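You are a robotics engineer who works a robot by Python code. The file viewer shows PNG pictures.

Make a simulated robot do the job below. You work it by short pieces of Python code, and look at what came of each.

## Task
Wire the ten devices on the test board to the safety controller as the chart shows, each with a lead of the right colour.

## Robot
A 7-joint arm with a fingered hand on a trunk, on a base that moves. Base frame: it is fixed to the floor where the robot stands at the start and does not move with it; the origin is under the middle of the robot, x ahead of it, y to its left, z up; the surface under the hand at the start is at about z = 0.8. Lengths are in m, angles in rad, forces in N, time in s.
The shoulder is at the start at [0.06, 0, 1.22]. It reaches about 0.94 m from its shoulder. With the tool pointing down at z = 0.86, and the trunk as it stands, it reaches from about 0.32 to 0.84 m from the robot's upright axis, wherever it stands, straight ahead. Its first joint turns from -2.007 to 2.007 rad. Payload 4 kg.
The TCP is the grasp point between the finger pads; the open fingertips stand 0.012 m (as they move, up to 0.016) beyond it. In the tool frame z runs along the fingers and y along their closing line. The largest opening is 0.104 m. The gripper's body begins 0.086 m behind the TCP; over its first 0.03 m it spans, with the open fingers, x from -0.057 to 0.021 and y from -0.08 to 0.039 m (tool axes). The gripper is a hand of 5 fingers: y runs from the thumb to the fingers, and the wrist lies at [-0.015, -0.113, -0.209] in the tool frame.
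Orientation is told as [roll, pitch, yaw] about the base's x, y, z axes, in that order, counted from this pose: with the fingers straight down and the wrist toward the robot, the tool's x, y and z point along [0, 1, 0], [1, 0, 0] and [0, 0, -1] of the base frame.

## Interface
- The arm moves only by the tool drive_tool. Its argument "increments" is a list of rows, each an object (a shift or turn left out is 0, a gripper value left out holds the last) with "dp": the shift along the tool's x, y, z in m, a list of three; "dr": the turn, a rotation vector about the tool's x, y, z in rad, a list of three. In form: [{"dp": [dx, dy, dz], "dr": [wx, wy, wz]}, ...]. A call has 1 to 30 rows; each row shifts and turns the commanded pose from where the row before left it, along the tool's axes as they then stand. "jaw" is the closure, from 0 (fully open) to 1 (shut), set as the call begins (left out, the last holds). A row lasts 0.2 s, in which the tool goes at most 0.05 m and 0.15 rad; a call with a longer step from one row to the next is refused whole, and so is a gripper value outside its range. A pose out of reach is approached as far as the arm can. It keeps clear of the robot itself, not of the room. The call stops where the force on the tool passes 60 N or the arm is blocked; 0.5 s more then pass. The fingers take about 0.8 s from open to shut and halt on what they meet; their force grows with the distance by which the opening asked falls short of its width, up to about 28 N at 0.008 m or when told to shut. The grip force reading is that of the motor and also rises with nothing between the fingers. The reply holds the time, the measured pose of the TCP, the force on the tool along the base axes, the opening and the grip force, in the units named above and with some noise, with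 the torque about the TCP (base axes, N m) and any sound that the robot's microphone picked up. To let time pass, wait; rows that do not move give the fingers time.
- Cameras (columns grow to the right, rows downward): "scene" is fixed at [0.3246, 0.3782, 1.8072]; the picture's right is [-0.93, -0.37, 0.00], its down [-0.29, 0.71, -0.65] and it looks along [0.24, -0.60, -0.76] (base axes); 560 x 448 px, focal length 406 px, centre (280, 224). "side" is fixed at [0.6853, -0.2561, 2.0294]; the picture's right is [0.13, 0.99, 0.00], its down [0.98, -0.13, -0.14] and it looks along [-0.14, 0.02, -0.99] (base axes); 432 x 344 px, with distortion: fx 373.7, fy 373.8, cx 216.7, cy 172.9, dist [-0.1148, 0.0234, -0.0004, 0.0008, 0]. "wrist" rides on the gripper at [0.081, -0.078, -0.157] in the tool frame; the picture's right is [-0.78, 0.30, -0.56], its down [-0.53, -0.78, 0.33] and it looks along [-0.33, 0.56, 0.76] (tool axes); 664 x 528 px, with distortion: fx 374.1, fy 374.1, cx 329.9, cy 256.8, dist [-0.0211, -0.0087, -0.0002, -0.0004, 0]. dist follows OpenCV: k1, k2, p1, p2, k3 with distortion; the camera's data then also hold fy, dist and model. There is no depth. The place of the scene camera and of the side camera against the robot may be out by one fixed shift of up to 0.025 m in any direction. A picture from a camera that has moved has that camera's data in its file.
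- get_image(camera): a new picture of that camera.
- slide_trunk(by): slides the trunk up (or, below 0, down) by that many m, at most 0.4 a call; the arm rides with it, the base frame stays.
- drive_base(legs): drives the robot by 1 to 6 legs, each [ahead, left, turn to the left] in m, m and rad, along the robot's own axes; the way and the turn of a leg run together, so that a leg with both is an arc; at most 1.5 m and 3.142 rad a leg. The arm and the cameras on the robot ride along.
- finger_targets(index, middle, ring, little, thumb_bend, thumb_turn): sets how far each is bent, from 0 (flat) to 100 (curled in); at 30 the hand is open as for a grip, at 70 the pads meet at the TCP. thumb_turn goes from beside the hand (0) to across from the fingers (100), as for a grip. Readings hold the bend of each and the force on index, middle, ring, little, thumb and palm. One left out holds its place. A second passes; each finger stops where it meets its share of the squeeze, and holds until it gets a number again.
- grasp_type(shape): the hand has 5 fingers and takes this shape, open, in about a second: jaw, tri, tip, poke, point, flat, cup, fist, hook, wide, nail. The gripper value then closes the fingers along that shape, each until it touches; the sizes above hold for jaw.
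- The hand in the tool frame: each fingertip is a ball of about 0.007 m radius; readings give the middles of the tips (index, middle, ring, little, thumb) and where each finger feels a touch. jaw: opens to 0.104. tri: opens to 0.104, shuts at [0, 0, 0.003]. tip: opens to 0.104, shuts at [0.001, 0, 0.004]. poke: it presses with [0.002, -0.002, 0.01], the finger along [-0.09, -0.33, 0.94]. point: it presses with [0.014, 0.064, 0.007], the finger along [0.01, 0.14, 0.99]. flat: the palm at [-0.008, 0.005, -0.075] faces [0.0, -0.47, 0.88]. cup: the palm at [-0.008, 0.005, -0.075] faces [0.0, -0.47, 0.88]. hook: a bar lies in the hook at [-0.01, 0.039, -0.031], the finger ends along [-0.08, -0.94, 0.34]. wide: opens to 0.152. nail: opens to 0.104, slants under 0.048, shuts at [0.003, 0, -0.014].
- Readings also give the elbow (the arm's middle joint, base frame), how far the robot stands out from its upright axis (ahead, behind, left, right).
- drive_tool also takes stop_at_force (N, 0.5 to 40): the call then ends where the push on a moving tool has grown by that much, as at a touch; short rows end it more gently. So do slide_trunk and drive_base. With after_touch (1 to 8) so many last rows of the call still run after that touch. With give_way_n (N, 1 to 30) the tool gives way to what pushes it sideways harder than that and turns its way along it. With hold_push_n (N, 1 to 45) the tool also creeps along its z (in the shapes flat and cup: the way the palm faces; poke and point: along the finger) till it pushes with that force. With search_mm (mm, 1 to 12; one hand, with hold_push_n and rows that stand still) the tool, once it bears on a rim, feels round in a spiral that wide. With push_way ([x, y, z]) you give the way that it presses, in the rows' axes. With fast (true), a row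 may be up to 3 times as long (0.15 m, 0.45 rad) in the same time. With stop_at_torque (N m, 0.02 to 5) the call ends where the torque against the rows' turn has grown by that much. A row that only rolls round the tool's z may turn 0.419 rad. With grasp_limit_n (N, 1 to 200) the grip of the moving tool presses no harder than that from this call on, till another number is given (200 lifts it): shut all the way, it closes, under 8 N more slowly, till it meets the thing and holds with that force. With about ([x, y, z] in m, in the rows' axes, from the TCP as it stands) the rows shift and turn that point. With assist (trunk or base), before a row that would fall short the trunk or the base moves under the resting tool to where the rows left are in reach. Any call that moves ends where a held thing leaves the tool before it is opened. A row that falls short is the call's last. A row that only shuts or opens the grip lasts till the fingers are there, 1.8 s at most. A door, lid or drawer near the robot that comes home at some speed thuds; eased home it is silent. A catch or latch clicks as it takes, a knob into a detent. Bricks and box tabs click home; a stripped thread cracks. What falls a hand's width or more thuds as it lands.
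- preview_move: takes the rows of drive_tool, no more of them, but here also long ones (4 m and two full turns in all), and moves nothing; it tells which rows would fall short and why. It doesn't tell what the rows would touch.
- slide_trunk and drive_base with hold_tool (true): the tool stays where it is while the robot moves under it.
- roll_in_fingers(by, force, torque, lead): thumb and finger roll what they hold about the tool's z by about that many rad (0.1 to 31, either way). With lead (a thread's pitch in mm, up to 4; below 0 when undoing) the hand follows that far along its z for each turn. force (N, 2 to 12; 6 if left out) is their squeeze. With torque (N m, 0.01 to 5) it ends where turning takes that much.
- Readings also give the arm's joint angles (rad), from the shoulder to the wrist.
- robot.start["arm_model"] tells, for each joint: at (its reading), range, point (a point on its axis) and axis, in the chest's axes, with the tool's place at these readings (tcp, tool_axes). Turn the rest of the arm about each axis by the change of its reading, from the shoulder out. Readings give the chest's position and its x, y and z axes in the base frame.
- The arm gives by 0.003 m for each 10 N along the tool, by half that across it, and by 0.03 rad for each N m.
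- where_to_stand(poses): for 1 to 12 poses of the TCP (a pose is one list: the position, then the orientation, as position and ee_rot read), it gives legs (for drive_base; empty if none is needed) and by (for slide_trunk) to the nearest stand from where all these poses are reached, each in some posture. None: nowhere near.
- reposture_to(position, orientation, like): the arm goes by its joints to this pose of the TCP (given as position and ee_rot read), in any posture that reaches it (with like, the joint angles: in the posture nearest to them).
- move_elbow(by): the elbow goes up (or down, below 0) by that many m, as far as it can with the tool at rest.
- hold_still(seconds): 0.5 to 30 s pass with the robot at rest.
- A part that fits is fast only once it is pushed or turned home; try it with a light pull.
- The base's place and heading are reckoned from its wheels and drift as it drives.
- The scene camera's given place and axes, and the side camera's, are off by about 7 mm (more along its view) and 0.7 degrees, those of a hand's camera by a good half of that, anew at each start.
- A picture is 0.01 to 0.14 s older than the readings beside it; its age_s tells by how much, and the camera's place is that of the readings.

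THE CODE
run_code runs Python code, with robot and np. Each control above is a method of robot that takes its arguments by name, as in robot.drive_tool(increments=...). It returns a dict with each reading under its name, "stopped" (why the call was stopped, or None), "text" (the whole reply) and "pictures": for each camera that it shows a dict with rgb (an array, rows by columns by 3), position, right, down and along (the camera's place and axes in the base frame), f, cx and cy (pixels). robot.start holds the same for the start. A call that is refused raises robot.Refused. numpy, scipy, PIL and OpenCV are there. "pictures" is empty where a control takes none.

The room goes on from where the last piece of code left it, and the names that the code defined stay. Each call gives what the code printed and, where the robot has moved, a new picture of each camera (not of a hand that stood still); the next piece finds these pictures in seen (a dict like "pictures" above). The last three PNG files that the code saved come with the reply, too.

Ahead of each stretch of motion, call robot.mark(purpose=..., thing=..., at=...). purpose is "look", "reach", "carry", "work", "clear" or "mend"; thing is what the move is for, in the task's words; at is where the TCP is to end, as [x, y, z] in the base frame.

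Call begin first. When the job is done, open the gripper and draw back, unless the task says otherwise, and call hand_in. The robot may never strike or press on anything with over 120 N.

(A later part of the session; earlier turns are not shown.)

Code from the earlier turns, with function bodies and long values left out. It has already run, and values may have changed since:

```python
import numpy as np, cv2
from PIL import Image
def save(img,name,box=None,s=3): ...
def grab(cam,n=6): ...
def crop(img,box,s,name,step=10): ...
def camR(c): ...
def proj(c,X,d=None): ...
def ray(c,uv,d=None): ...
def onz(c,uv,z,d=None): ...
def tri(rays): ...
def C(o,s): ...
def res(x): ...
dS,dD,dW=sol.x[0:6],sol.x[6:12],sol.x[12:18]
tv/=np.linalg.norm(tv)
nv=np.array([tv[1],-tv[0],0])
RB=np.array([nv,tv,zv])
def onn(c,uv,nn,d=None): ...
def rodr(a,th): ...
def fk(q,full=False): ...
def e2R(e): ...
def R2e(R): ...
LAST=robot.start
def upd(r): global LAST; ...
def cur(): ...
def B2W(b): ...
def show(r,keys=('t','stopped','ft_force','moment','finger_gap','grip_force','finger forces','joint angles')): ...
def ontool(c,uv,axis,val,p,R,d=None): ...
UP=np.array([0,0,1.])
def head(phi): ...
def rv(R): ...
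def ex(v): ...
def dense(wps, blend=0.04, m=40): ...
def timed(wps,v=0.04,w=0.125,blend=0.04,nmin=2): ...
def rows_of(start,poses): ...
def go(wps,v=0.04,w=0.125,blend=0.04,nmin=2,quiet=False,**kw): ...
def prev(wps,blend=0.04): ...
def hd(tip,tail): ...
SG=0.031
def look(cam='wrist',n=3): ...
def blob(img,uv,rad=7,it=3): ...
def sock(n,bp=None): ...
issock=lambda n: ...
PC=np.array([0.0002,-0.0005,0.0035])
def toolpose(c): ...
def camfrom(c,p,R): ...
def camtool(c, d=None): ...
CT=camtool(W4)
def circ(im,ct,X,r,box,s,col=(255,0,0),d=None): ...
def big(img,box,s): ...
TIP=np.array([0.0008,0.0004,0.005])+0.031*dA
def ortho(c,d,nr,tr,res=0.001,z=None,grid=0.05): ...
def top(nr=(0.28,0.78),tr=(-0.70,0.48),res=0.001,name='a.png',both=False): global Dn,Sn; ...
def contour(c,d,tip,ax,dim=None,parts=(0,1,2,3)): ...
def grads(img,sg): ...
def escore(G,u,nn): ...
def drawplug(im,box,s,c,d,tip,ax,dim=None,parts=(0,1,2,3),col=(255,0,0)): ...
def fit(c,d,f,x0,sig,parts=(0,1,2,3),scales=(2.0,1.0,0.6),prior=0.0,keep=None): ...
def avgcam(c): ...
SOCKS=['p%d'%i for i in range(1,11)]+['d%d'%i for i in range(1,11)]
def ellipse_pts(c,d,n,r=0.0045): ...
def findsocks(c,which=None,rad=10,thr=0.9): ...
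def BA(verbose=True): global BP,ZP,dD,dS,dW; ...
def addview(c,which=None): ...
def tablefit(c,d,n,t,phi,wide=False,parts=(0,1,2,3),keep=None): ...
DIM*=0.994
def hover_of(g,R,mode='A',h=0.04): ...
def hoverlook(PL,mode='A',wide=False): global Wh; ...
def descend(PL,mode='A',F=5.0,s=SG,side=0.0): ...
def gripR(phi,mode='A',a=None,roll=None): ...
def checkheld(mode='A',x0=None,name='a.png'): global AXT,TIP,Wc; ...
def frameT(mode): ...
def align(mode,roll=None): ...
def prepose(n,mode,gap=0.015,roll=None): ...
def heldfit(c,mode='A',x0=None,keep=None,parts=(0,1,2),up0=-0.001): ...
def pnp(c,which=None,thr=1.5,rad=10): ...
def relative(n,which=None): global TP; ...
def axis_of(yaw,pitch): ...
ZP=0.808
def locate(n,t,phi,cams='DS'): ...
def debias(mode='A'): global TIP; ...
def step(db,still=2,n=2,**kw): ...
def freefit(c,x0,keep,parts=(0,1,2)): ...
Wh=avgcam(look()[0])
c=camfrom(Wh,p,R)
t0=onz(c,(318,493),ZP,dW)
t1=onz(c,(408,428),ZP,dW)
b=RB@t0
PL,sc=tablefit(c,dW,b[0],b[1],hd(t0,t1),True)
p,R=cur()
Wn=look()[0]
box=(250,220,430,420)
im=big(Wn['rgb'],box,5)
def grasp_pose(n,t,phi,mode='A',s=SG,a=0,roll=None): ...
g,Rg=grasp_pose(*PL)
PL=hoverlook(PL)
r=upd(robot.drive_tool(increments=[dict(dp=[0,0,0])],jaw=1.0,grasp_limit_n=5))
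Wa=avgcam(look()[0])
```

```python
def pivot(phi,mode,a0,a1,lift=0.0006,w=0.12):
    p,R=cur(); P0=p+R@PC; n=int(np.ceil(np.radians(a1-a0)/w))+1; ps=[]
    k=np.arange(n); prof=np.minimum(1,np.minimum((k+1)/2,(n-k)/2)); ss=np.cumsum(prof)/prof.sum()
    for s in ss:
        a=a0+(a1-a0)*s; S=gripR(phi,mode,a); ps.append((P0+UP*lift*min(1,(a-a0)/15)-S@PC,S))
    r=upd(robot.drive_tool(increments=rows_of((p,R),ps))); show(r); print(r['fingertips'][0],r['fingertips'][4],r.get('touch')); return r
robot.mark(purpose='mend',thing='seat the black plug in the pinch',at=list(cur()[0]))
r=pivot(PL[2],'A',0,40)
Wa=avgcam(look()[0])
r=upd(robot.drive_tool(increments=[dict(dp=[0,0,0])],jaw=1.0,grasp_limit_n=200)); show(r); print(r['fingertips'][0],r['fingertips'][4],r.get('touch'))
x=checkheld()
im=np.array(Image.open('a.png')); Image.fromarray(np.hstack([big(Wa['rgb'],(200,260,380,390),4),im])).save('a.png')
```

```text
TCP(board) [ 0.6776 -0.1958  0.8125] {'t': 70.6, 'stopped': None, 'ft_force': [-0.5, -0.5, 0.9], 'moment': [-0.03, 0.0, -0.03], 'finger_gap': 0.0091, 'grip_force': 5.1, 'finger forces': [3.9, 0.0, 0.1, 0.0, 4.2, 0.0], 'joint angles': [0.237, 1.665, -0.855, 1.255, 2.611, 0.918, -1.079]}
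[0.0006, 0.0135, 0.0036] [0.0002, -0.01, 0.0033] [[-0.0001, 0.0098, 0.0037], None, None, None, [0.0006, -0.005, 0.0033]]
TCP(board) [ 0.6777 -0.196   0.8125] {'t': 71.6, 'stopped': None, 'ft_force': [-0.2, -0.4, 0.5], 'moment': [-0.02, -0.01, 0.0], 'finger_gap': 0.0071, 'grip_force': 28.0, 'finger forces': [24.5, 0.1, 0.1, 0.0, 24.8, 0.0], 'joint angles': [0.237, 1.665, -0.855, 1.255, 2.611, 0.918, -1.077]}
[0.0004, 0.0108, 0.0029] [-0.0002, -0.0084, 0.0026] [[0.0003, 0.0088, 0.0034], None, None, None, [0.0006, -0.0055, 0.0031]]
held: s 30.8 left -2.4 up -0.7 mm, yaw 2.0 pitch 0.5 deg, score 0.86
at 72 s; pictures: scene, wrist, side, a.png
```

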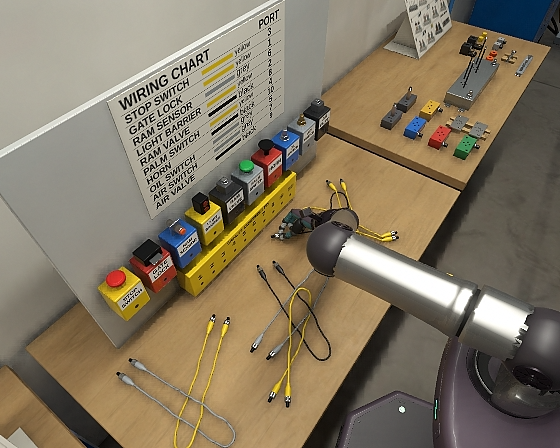

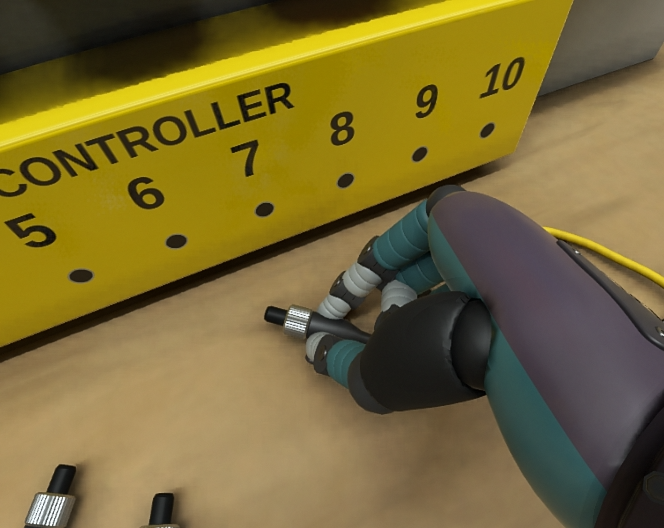

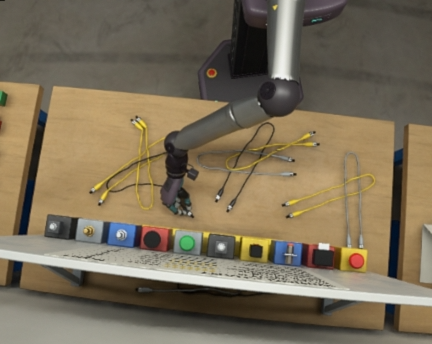

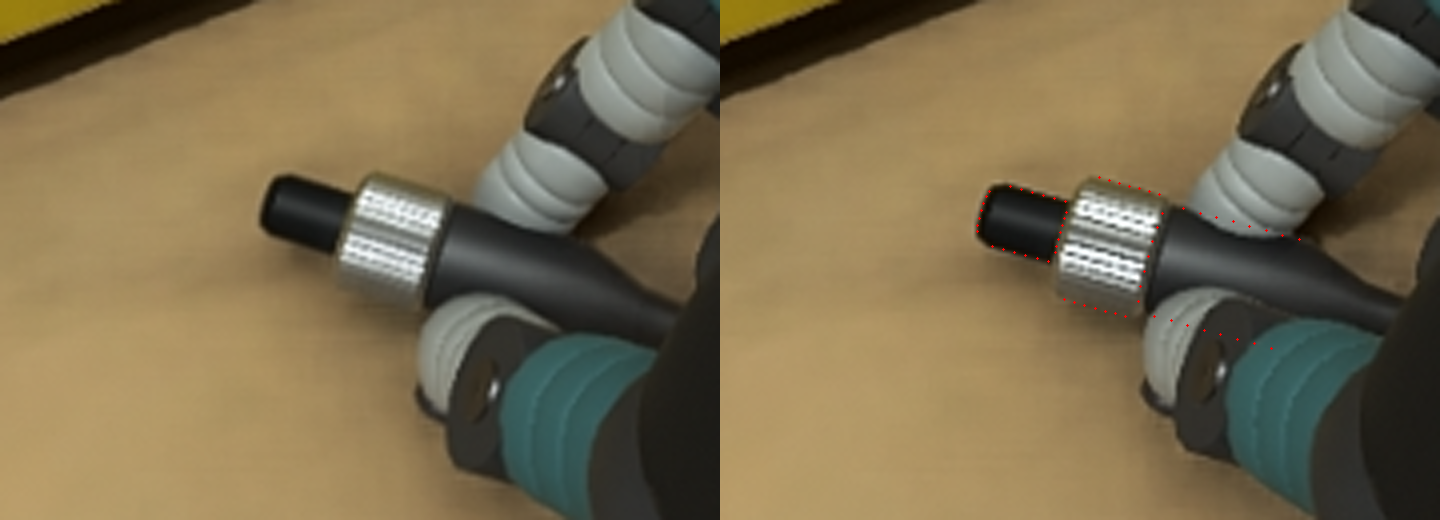

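```python
def touchmid():
    t=LAST.get('touch')
    if t and t[0] is not None and t[4] is not None: return (np.array(t[0])+np.array(t[4]))/2
    return None
def heldfit(c,mode='A',x0=None,keep=None,parts=(0,1,2),pitch0=0.,psig=3.0,yaw0=0.,ysig=2.0):
    F,Lf,U=frameT(mode); pc=touchmid(); ct=camtool(c)
    if pc is None: pc=np.array([0.0005,0.0,0.0035]); print('no touch pair')
    def f(x):
        ax=F+np.tan(np.radians(x[3]))*Lf+np.tan(np.radians(x[4]))*U; ax/=np.linalg.norm(ax); return pc+x[1]*Lf+x[2]*U+x[0]*ax,ax,DIM
    ui,ut=proj(ct,c['tips'][0],dW),proj(ct,c['tips'][4],dW)
    kp=keep or (lambda u:(np.linalg.norm(u-ut,axis=1)>18)&(u[:,0]<ui[0]-11)&~((u[:,0]>ut[0])&(u[:,1]>ut[1]-19))|((u[:,0]>ui[0]+11)&(u[:,1]<ut[1]-21)))
    best=None
    for s0 in ([0.027,0.031,0.035] if x0 is None else [x0[0]]):
        x,sc=fit(ct,dW,f,np.array([s0,0,0,yaw0,pitch0]),np.array([0.0008,0.0006,0.0006,ysig,psig]),parts=parts,prior=np.array([0,0.004,0.006,0.004,0.004]),keep=kp)
        if best is None or sc>best[1]: best=(x,sc)
    x,sc=best; tip,ax,_=f(x)
    print('held: s %.1f left %.1f up %.1f mm, yaw %.1f pitch %.1f deg, score %.2f'%(x[0]*1e3,x[1]*1e3,x[2]*1e3,x[3],x[4],sc),'tip FLU',(np.array([F,Lf,U])@tip*1e3).round(1))
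    return tip,ax,x
def checkheld(mode='A',x0=None,name='a.png',**kw):
    global Wc,TIP,AXT
    Wc=avgcam(look()[0]); TIP,AXT,x=heldfit(Wc,mode,x0=x0,**kw)
    box=(200,260,380,390); im=big(Wc['rgb'],box,4); drawplug(im,box,4,camtool(Wc),dW,TIP,AXT,parts=(0,1,2)); Image.fromarray(im).save(name); return x
x=checkheld(ysig=1.0,psig=4.0,pitch0=-2)
Sn=grab('scene',6); p,R=cur(); b=RB@(p+R@TIP); f=lambda y:(B2W(y[:3]),axis_of(PL[2],y[3]),DIM)
print('scene pitch',fit(Sn,dS,f,np.r_[b,3.],np.array([0.001,0.001,0.001,3]),scales=(1.0,0.6),prior=np.array([0.003,0.003,0.003,0])),'wrist pitch',np.degrees((R@AXT)[2]))
robot.mark(purpose='carry',thing='black lead to port 8',at=list(sock('p8')-0.02*nv))
pre=prepose('p8','A',0.010)
r=go([(p+UP*0.03-0.005*nv,R),pre],v=0.02,w=0.1,blend=0.02); print(r['fingertips'][0],r['fingertips'][4],r.get('touch'))
x=checkheld(x0=x,pitch0=x[4],psig=1.5); d,a=relative('p8')
```

```text
held: s 31.2 left 0.3 up -0.3 mm, yaw 1.7 pitch -0.4 deg, score 0.83 tip FLU [33.3 -0.4 -3. ]
scene pitch (array([ 0.7004454 , -0.17022586,  0.81338121,  4.3408682 ]), np.float64(1.0614976098527167)) wrist pitch 6.369954444791723
rows 12 err mm [ 0.3 -0.4  3.1] deg 0.54
TCP(board) [ 0.697  -0.2326  0.8519] {'t': 74.5, 'stopped': None, 'ft_force': [-1.2, -0.3, -0.7], 'moment': [0.01, 0.0, 0.04], 'finger_gap': 0.0081, 'grip_force': 12.9, 'finger forces': [11.1, 0.0, 0.0, 0.0, 10.0, 0.0], 'joint angles': [0.077, 1.461, -0.702, 1.253, 2.487, -0.099, -0.468]}
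[0.0023, 0.011, 0.0036] [0.0006, -0.0092, 0.0029] [[0.0017, 0.0094, 0.0042], None, None, None, [0.0013, -0.0039, 0.0041]]
held: s 30.6 left 1.4 up -0.3 mm, yaw 0.5 pitch 2.4 deg, score 0.90 tip FLU [34.1 -1.  -1.7]
pnp ['p6', 'p7', 'p8', 'p9', 'p10'] shift mm [ 0.3  0.8 -0.4] mrad [1.7 0.1 0.1] max res 0.6
socket - tip (n,t,z) mm [ 8.3 -0.2 -3.3] axis yaw/pitch deg [-1.7  3. ]
at 75 s; pictures: scene, wrist, side, a.png
```

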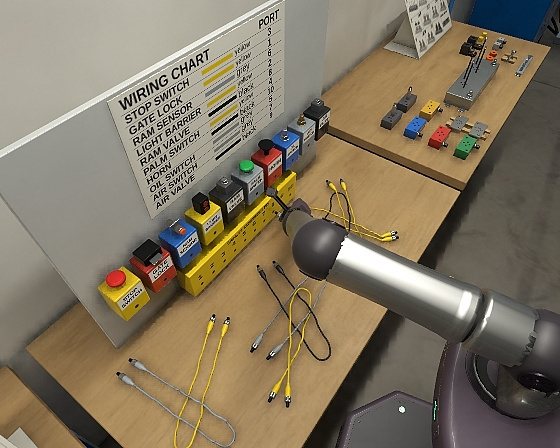

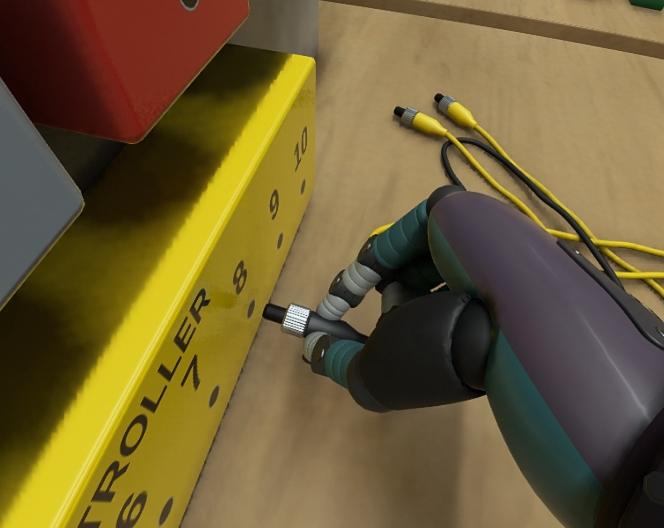

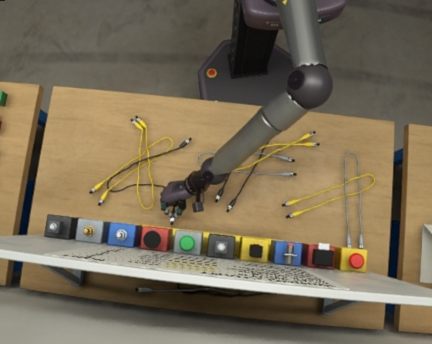

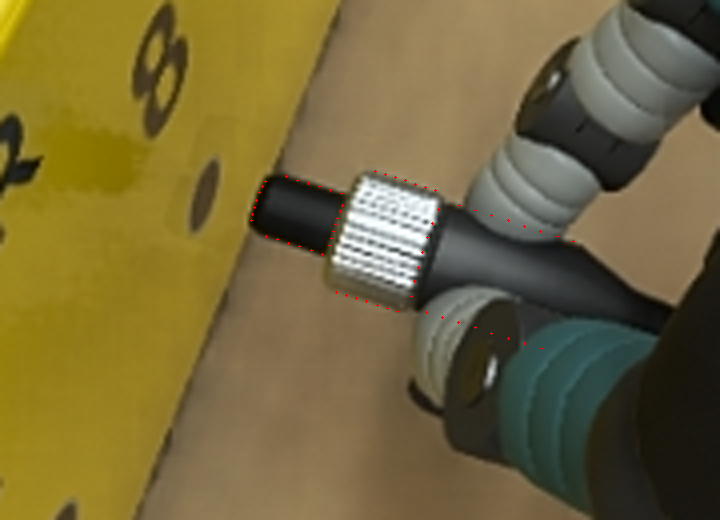

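```python
robot.mark(purpose='work',thing='plug black lead into port 8',at=list(sock('p8')-0.02*nv))
def lineup(db,dyaw=0.,dpitch=0.,n=3,still=0,**kw):
    p,R=cur(); S=ex(UP*np.radians(dyaw))@ex(-tv*np.radians(dpitch))@R; q=p+R@TIP+B2W(db)-S@TIP
    ps=[(p+(q-p)*s,R@ex(rv(R.T@S)*s)) for s in np.linspace(0,1,n+1)[1:]]
    return upd(robot.drive_tool(increments=rows_of((p,R),ps)+[dict(dp=[0,0,0])]*still,**kw))
p_pre=cur()[0]; shots=[]
def tline(): 
    t=LAST.get('touch'); 
    if t and t[0] and t[4]:
        F,Lf,U=frameT('A'); print('   touch-centre up mm',[round(float(U@(np.array(t[k])-LAST['fingertips'][k]))*1e3,1) for k in (0,4)],'sep',round((LAST['fingertips'][0][1]-LAST['fingertips'][4][1])*1e3,1))
r=lineup([0.0078,0.0003,-0.0024],2.3,-1.0); shots.append(look(n=1)[0]); tline()
for i in range(4):
    F=step([0.002,0,0],n=1); shots.append(look(n=1)[0]); tline()
    if F[0]<-4 or LAST['stopped']: break
def sheet(shots,box=(240,280,345,365),s=4,k=3):
    ims=[big(x['rgb'],box,s) for x in shots]; ims+= [0*ims[0]]*(-len(ims)%k)
    Image.fromarray(np.vstack([np.hstack(ims[i:i+k]) for i in range(0,len(ims),k)])).save('a.png')
sheet(shots)
```

```text
touch-centre up mm [-1.1, -0.9] sep 20.2
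adv [10.1 -1.3 -3.7] F [-1.2  0.1  0.1] grip 12.7 11.0 None None None
   touch-centre up mm [-0.3, -0.5] sep 20.2
adv [11.1 -2.5 -4.1] F [-1.8 -0.3 -0.6] grip 13.0 11.6 None None None
   touch-centre up mm [-0.1, -0.8] sep 20.3
adv [13.7  0.6 -2.8] F [-2.5 -1.1  0.9] grip 4.7 0.1 None None None
adv [15.6  0.4 -3.3] F [-2.3 -0.1  2.6] grip 4.5 4.5 None None None
at 80 s; pictures: scene, wrist, side, a.png
```

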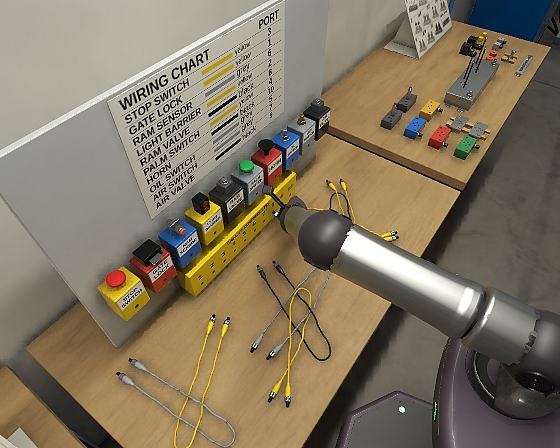

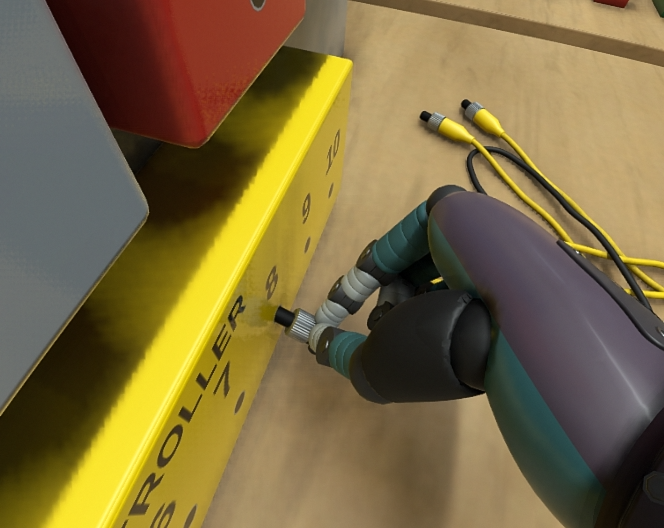

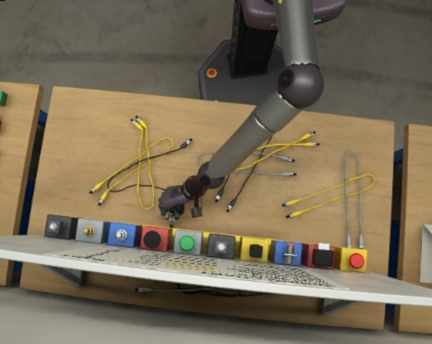

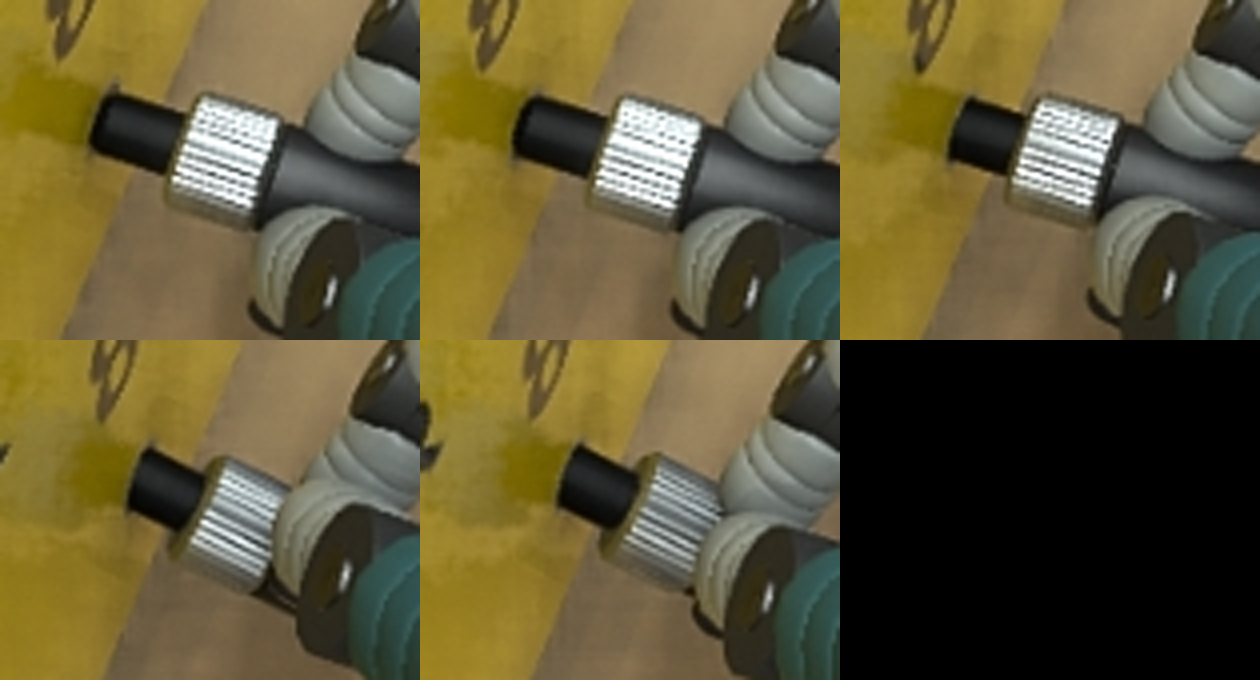

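```python
print(LAST['text'])
robot.mark(purpose='mend',thing='slipped plug of the black lead at port 8',at=list(B2W([0.66,-0.21,0.87])))
p,R=cur()
r=go([(p+UP*0.012-0.004*nv,R),(p+UP*0.02-0.035*nv,R)],v=0.015,blend=0.01,jaw=0.76)
Wh=avgcam(look()[0]); crop(Wh['rgb'],(150,230,470,528),3,'a.png')
```

```text
t: 79.5
position: [0.6344, -0.399, 0.8486]
ee_rot: [0.568, 0.015, -1.812]
ft_force: [-2.3, 0.1, 2.4]
mean force: [-2.27, 0.42, 2.64]
moment: [-0.07, 0.02, -0.02]
finger_gap: 0.0021
grip_force: 4.5
shape: tip
bend: [69.0, 95.0, 97.0, 98.0, 71.0, 100.0]
finger forces: [4.5, 0.1, 0.0, 0.1, 0.0, 0.0]
fingertips: [[0.0005, 0.0077, 0.0044], [-0.0095, -0.0037, -0.0499], [-0.0248, -0.0064, -0.0584], [-0.0361, -0.0086, -0.0648], [0.0004, -0.0037, 0.0014]]
touch: [[0.0, 0.004, 0.0075], -, -, -, -]
joint angles: [0.134, 1.454, -0.642, 1.189, 2.442, -0.12, -0.525]
elbow: [0.403, -0.0474, 1.2625]
joints allow a turn about the tool's z of: [1.745, -0.524]
trunk travel left (down, up): [-0.8, 0.19]
robot x, y, heading: [0.0015, 0.0028, -0.003]
stands out: [0.648, 0.276, 0.276, 0.435]
chest position: [0.0013, -0.0006, 1.221]
chest axes: [[1.0, 0.0, -0.0016], [0.0, 1.0, 0.0], [0.0016, 0.0, 1.0]]
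rows 5 err mm [-0.3 -0.3 -0.4] deg 0.21
TCP(board) [ 0.6773 -0.2325  0.8682] {'t': 80.9, 'stopped': None, 'ft_force': [0.0, 0.2, -0.2], 'moment': [-0.01, 0.01, -0.03], 'finger_gap': 0.0217, 'grip_force': 0.1, 'finger forces': [0.1, 0.1, 0.0, 0.0, 0.0, 0.0], 'joint angles': [0.045, 1.412, -0.747, 1.372, 2.443, 0.002, -0.463]}
at 81 s; pictures: scene, wrist, side, a.png
```

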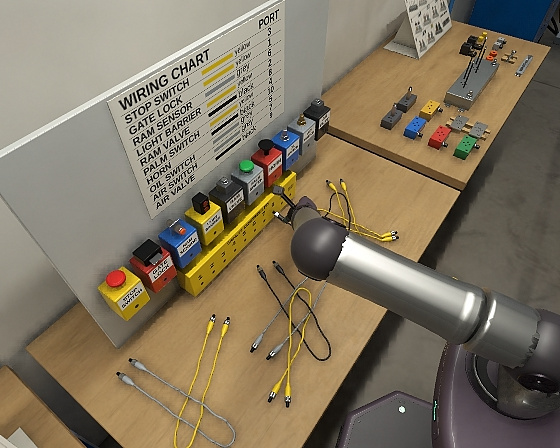

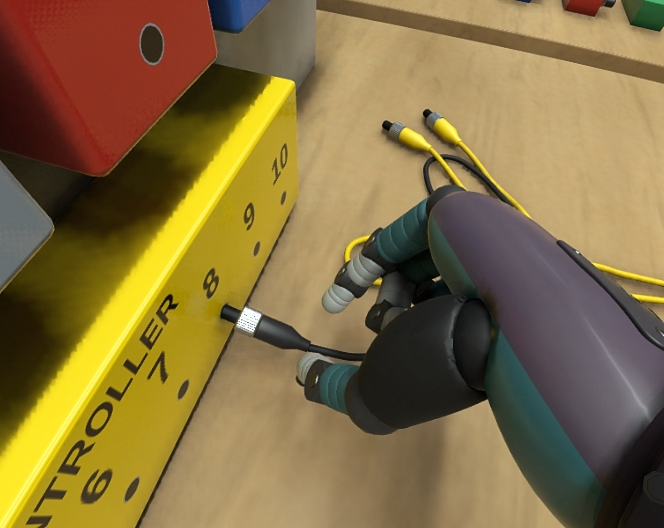

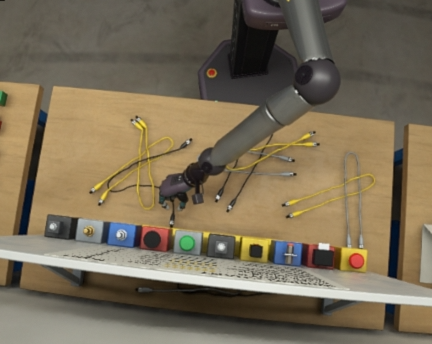

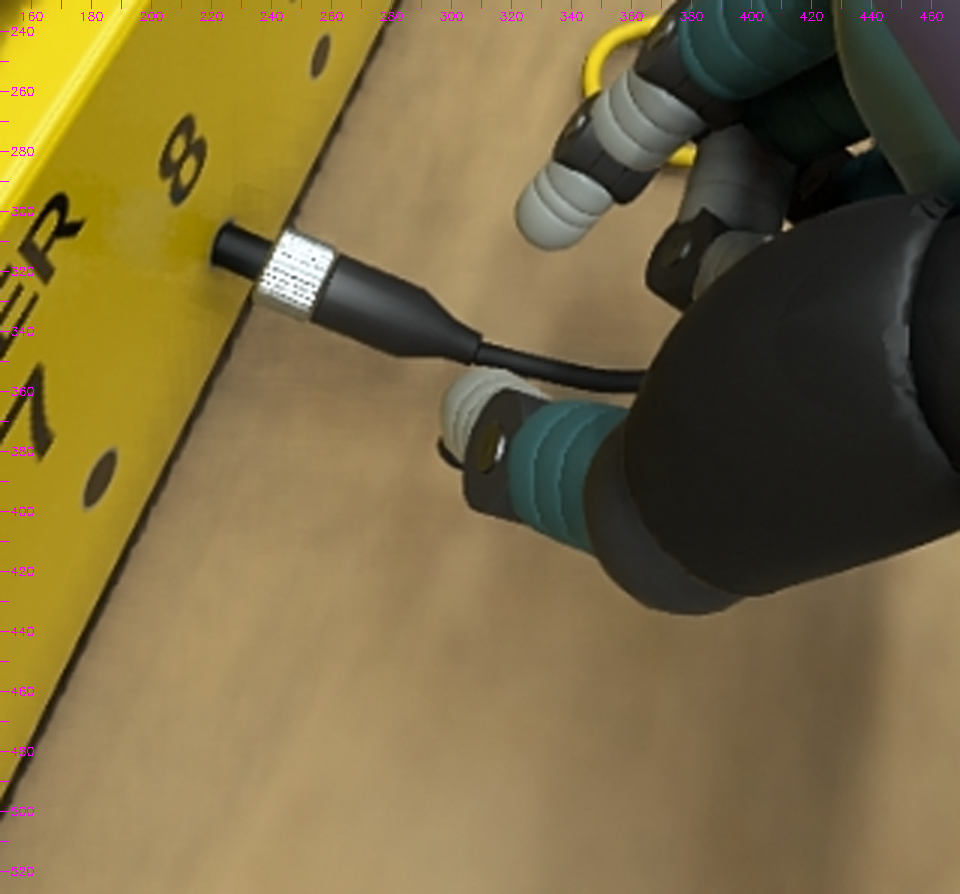

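```python
def hangfit(c,n,x0=(0.0025,0,5),which=None,keep=None):
    p,R,o=pnp(c,which or [k for k in SOCKS if k!=n]); cc=camfrom(c,p,R)
    def f(x):
        ax=axis_of(x[1],x[2]); return sock(n)+B2W([0,x[3],x[4]])+ax*x[0],ax,DIM
    o0,_=ray(cc,(330,257),dW); u0=proj(cc,sock(n),dW); e=proj(cc,sock(n)-0.01*nv,dW)-u0; e/=np.linalg.norm(e)
    kp=lambda u:((u-u0)@e>3)*(1 if keep is None else keep(u))
    best=None
    for dp in (-6,0,6):
        x,sc=fit(cc,dW,f,np.array([x0[0],x0[1]+0.44*dp,x0[2]+dp,0,0]),np.array([0.0008,2,3,0.0005,0.0005]),prior=np.array([0,0,0,0.004,0.02]),keep=kp)
        if best is None or sc>best[1]: best=(x,sc)
    x,sc=best; print('depth %.1f mm yaw %.1f pitch %.1f, off %.1f %.1f score %.2f'%(x[0]*1e3,x[1],x[2],x[3]*1e3,x[4]*1e3,sc))
    box=(int(max(0,u0[0]-50)),int(max(0,u0[1]-50)),int(u0[0]+130),int(u0[1]+80)); im=big(c['rgb'],box,4); drawplug(im,box,4,cc,dW,*f(x)); Image.fromarray(im).save('a.png')
    tip,ax,_=f(x); return tip,ax,p,R
tipW,axW,pv,Rv=hangfit(Wh,'p8')
Sn=grab('scene',8); crop(Sn['rgb'],(255,190,315,240),10,'b.png')
```

```text
pnp ['p6', 'p7', 'p9', 'p10', 'd7'] shift mm [ 0.5  0.6 -0. ] mrad [ 0.5  0.3 -0.7] max res 0.4
depth 2.4 mm yaw 1.6 pitch 18.4, off 0.1 -0.0 score 1.02
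at 81 s; pictures: a.png, b.png
```

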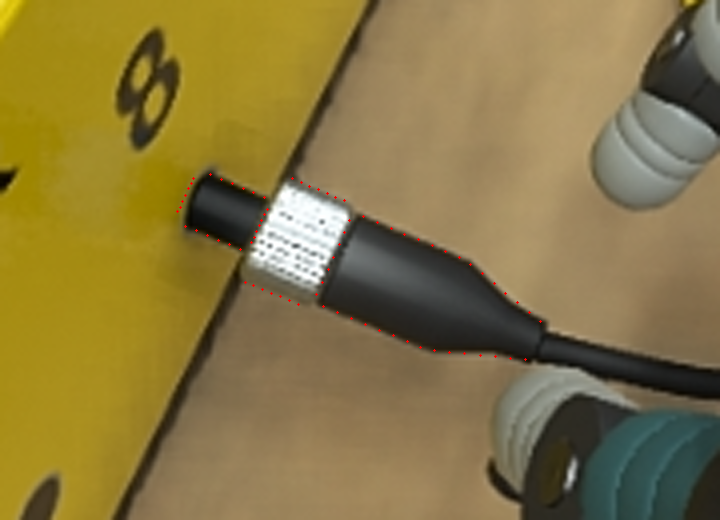

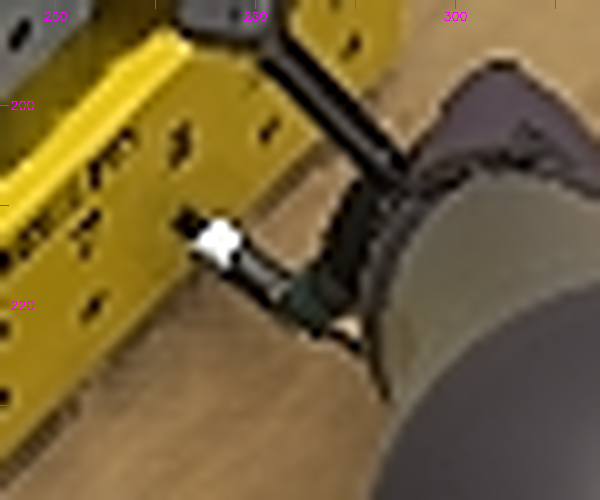

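```python
Rh=ex(UP*np.radians(1.0))@gripR(0,'A',33+17,0); upP=np.cross(axW,tv); upP*=np.sign(upP[2])
gq=tipW-0.033*axW-0.0012*upP-Rh@PC; off=cur()[0]-pv
robot.mark(purpose='mend',thing='regrip black plug at port 8',at=list(gq))
r=go([(gq+off+upP*0.02-0.004*nv,Rh),(gq+off,Rh)],v=0.01,blend=0.01)
Wh=avgcam(look()[0]); ut=proj(CT,Wh['tips'][4],dW)
tipW,axW,pv,Rv=hangfit(Wh,'p8',(0.0024,1.6,18),keep=lambda u:(np.linalg.norm(u-ut,axis=1)>18)&(u[:,0]<360))
pcw=pv+Rv@(Wh['tips'][0]+Wh['tips'][4])/2; e=pcw-tipW; print('pinch s',-e@axW,'left',e@tv+(e@axW)*0,'above',e@upP, Wh['tips'][[0,4]])
```

```text
rows 7 err mm [2.3 1.5 0.3] deg 0.53
TCP(board) [ 0.7098 -0.2334  0.8374] {'t': 82.8, 'stopped': None, 'ft_force': [0.3, -0.9, -0.2], 'moment': [0.02, -0.01, 0.02], 'finger_gap': 0.0218, 'grip_force': 0.0, 'finger forces': [0.0, 0.1, 0.1, 0.1, 0.0, 0.0], 'joint angles': [-0.171, 1.937, -1.253, 1.288, 2.74, 0.248, 0.124]}
pnp ['p7', 'p9', 'p10'] shift mm [ 0.3  0.6 -0.6] mrad [0.5 0.1 0.7] max res 0.4
depth 2.9 mm yaw 3.4 pitch 21.7, off 0.2 -0.0 score 0.92
pinch s 0.03364511112779453 left -0.0004967460759609853 above -0.0022434752118946416 [[ 0.0007  0.0191  0.004 ]
 [-0.0002 -0.0196  0.003 ]]
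at 83 s; pictures: scene, wrist, side, a.png
```

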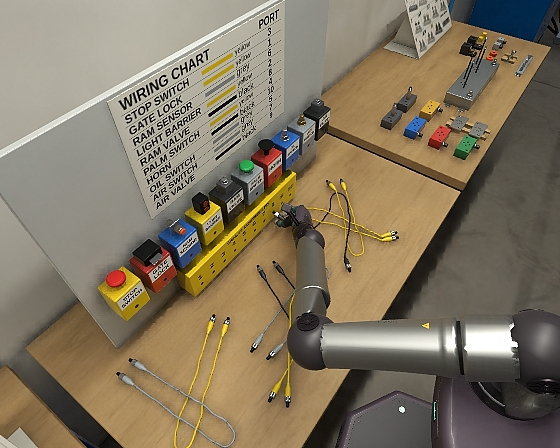

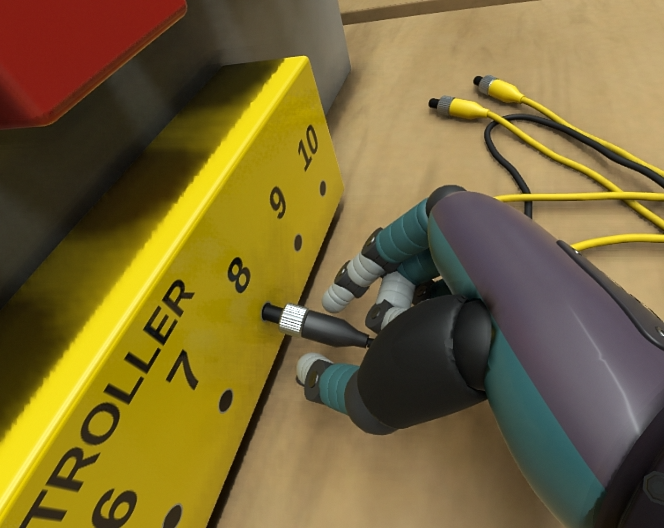

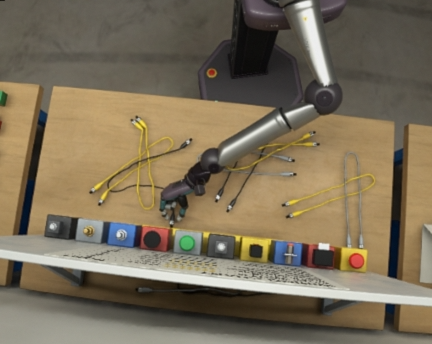

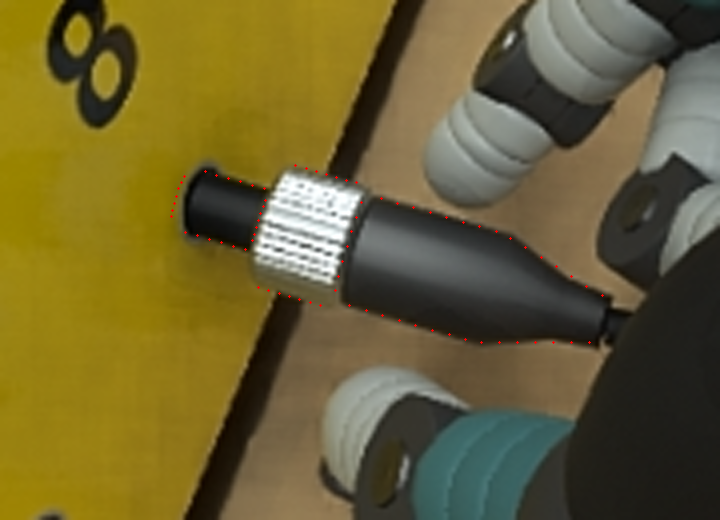

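```python
r=upd(robot.drive_tool(increments=[dict(dp=[0,0,0])],jaw=1.0,grasp_limit_n=5)); show(r); print(r['fingertips'][0],r['fingertips'][4],r.get('touch')); tline()
Wh=avgcam(look()[0]); ut=proj(CT,Wh['tips'][4],dW)
tipW,axW,pv,Rv=hangfit(Wh,'p8',(0.0024,2,20),keep=lambda u:(np.linalg.norm(u-ut,axis=1)>18)&(u[:,0]<360)&~((u[:,0]>ut[0])&(u[:,1]>ut[1]-19)))
print('touch mid in world vs socket',(RB@(pv+Rv@touchmid()-sock('p8'))*1e3).round(1))
```

```text
TCP(board) [ 0.7096 -0.234   0.8371] {'t': 84.2, 'stopped': None, 'ft_force': [-0.3, -0.7, 0.8], 'moment': [0.02, -0.01, -0.02], 'finger_gap': 0.0098, 'grip_force': 4.8, 'finger forces': [4.8, 0.0, 0.1, 0.0, 4.6, 0.0], 'joint angles': [-0.169, 1.937, -1.251, 1.288, 2.74, 0.248, 0.124]}
[0.001, 0.011, 0.0051] [-0.0003, -0.0133, 0.0021] [[0.0024, 0.0069, 0.0029], None, None, None, [0.0, -0.0077, 0.0021]]
   touch-centre up mm [2.6, 0.2] sep 24.3
pnp ['p7', 'p9', 'p10'] shift mm [ 0.3  0.6 -0.6] mrad [ 1.   0.1 -0.1] max res 0.4
depth 3.7 mm yaw 5.4 pitch 25.5, off 0.4 -0.0 score 0.76
touch mid in world vs socket [-28.9  -0.5 -10.6]
at 84 s; pictures: scene, wrist, side, a.png
```

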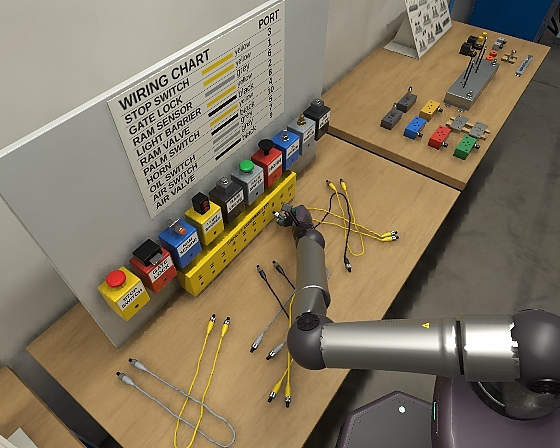

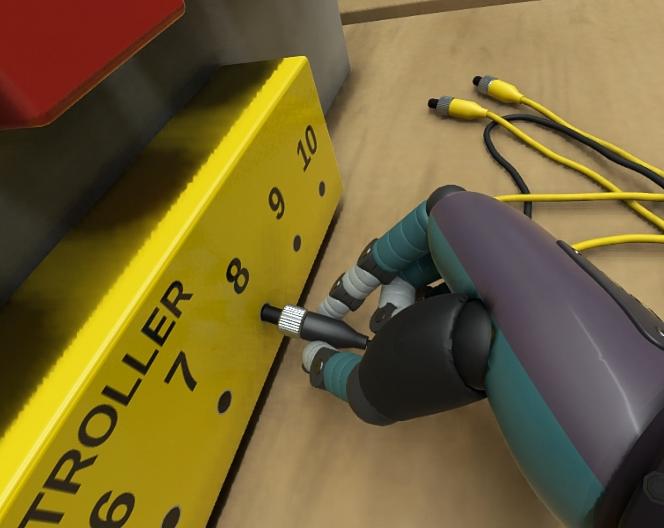

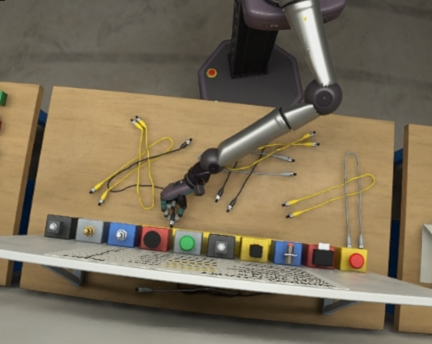

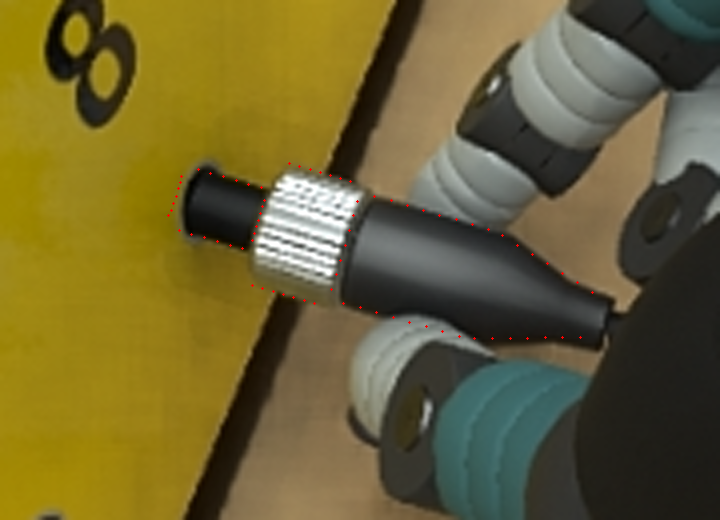

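```python
robot.mark(purpose='work',thing='plug black lead into port 8',at=list(sock('p8')-0.02*nv))
p,R=cur(); tm=touchmid(); cen=sock('p8')+0.002*nv
v=pv+Rv@tm-cen; L=np.linalg.norm(v); Sw=ex(np.cross(v/L,-nv)/np.linalg.norm(np.cross(v/L,-nv))*np.arccos(-v@nv/L))
cen_r=cen+(p-pv); ps=[]
for s in (0.15,0.4,0.7,0.9,1.0):
    Q=ex(rv(Sw)*s); ps.append((cen_r+Q@(p-cen_r),Q@R))
r=upd(robot.drive_tool(increments=rows_of((p,R),ps)+[dict(dp=[0,0,0])]*2,jaw=1.0,grasp_limit_n=15)); show(r); tline()
def state(n='p8'):
    global Wc
    Wc=avgcam(look(n=2)[0]); p,R,o=pnp(Wc,[k for k in SOCKS if k!=n]); tm=touchmid()
    if tm is not None: print('   touch mid vs socket',(RB@(p+R@tm-sock(n))*1e3).round(1))
    return Wc
shots=[state()]; p_pre=cur()[0]
for i in range(2):
    F=step([0.0008,0,0],n=1); tline(); shots.append(state())
    if F[0]<-5 or LAST['stopped'] or touchmid() is None: break
sheet(shots,(240,280,360,370))
```

```text
TCP(board) [ 0.7057 -0.2341  0.8508] {'t': 86.1, 'stopped': None, 'ft_force': [-3.0, -0.3, -0.6], 'moment': [0.01, 0.04, -0.05], 'finger_gap': 0.0071, 'grip_force': 15.4, 'finger forces': [13.9, 0.0, 0.0, 0.1, 13.7, 0.0], 'joint angles': [0.243, 1.372, -0.433, 1.201, 1.948, -0.257, -0.237]}
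   touch-centre up mm [0.8, 0.3] sep 22.7
pnp ['p7', 'p9', 'p10'] shift mm [-0.   0.1 -0.7] mrad [-0.6  0.1 -0. ] max res 0.7
   touch mid vs socket [-32.6  -1.2   1. ]
adv [ 0.2 -0.5 -0.3] F [-4.4 -0.5 -1.1] grip 14.7 13.8 None None None
   touch-centre up mm [1.0, 0.2] sep 22.3
pnp ['p7', 'p9', 'p10'] shift mm [-0.   0.7 -1. ] mrad [-0.7  0.2  0.6] max res 0.8
   touch mid vs socket [-31.4  -1.1   0.8]
adv [ 0.3 -0.4 -0.4] F [-5.3 -0.4 -1.1] grip 14.3 13.9 None None None
   touch-centre up mm [0.7, 0.6] sep 22.3
pnp ['p7', 'p9', 'p10'] shift mm [ 0.   0.6 -1.1] mrad [-0.8  0.2  0.7] max res 1.0
   touch mid vs socket [-31.7  -1.3   0.8]
at 88 s; pictures: scene, wrist, side, a.png
```

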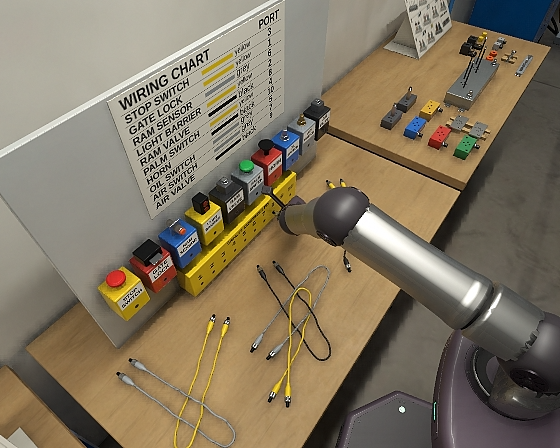

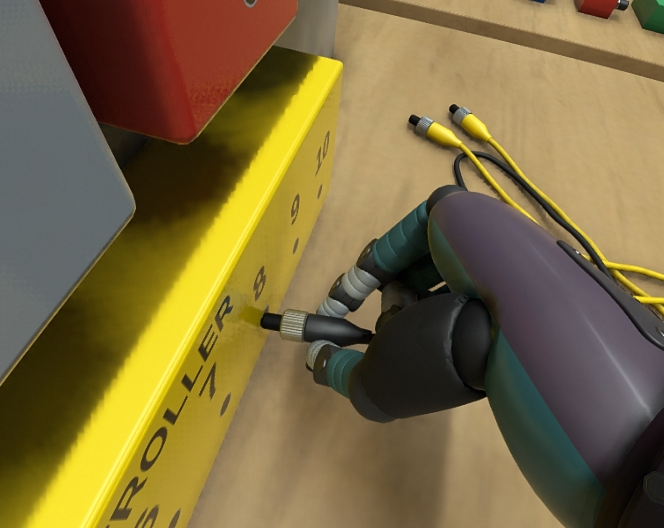

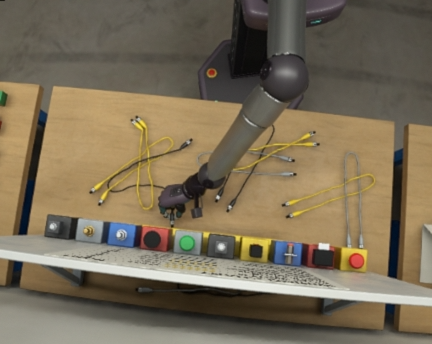

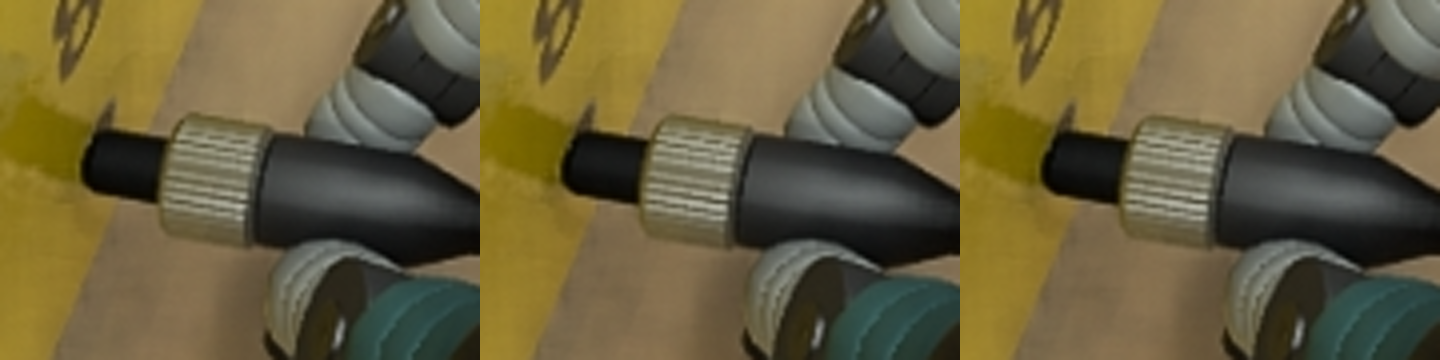

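```python
p,R,o=pnp(Wc,['p6','p7','p9','p10']); cc=camfrom(Wc,p,R); tmw=p+R@touchmid()
def f(x):
    tip=sock('p8')+B2W([x[0],x[1],x[2]]); ax=tip-(tmw+B2W([0,x[3],x[4]])); return tip,ax/np.linalg.norm(ax),DIM
ut=proj(CT,Wc['tips'][4],dW); keep=lambda u:(np.linalg.norm(u-ut,axis=1)>18)&(u[:,0]<360)&~((u[:,0]>ut[0])&(u[:,1]>ut[1]-19))
for t0,z0 in ((0.003,0),(0.002,-0.003),(0,-0.006)):
    x,sc=fit(cc,dW,f,np.array([0,t0,z0,0,0]),np.array([0.0003,0.001,0.0015,0.0006,0.0006]),prior=np.array([0.01,0,0,0.004,0.004]),keep=keep); tip,ax,_=f(x); print((x*1e3).round(1),round(sc,3),np.degrees(RB@ax)[1:].round(1))
box=(240,280,380,370); im=big(cc['rgb'],box,6); drawplug(im,box,6,cc,dW,*f(x))
for u in ellipse_pts(cc,dW,'p8')[1]: cv2.circle(im,(int((u[0]-box[0])*6),int((u[1]-box[1])*6)),1,(0,255,0),-1)
Image.fromarray(im).save('a.png')
```

```text
pnp ['p7', 'p9', 'p10'] shift mm [ 0.   0.6 -1.1] mrad [-0.8  0.2  0.7] max res 1.0
[ 0.3  2.  -2.6 -0.   0.7] 0.847 [ 5.9 -7.1]
[ 0.3  2.  -2.6 -0.   0.7] 0.847 [ 5.9 -7.1]
[ 0.3  2.  -2.6 -0.   0.7] 0.847 [ 5.9 -7.1]
at 88 s; pictures: a.png
```

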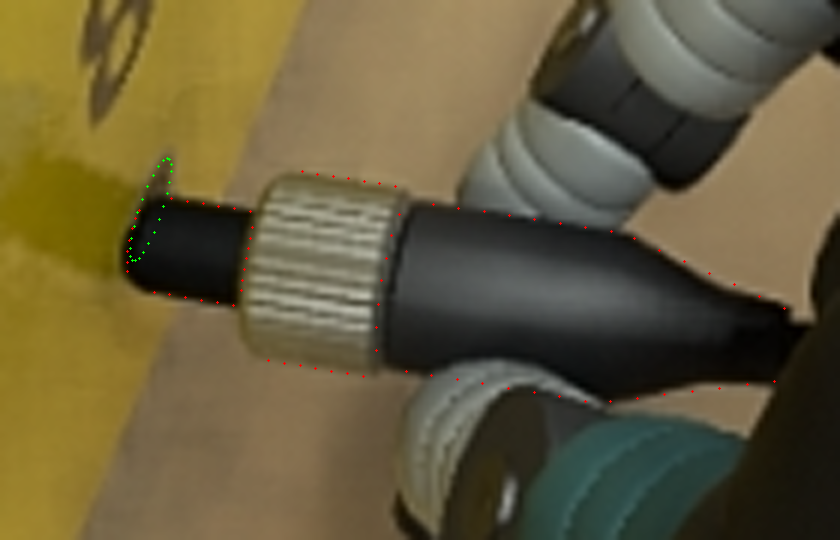

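```python
F=step([-0.006,0,0],n=2); tline()
x=checkheld(x0=[0.033],pitch0=-3,psig=4,yaw0=2); d,a=relative('p8')
Sn=grab('scene',8); crop(Sn['rgb'],(255,190,315,240),8,'b.png')
```

```text
adv [-2.4 -0.2 -1.9] F [ 0.1  0.2 -0.5] grip 15.3 13.5 None None None
   touch-centre up mm [2.1, 0.5] sep 22.8
held: s 33.5 left -0.4 up 0.1 mm, yaw -1.1 pitch -0.9 deg, score 0.90 tip FLU [36.1 -1.3 -0.9]
pnp ['p7', 'p8', 'p9', 'p10'] shift mm [-0.2  1.3 -1.3] mrad [-2.   0.2 -1.7] max res 20.3
socket - tip (n,t,z) mm [1.3 1.5 0.5] axis yaw/pitch deg [-1.3 -2.8]
at 89 s; pictures: scene, wrist, side, a.png, b.png
```

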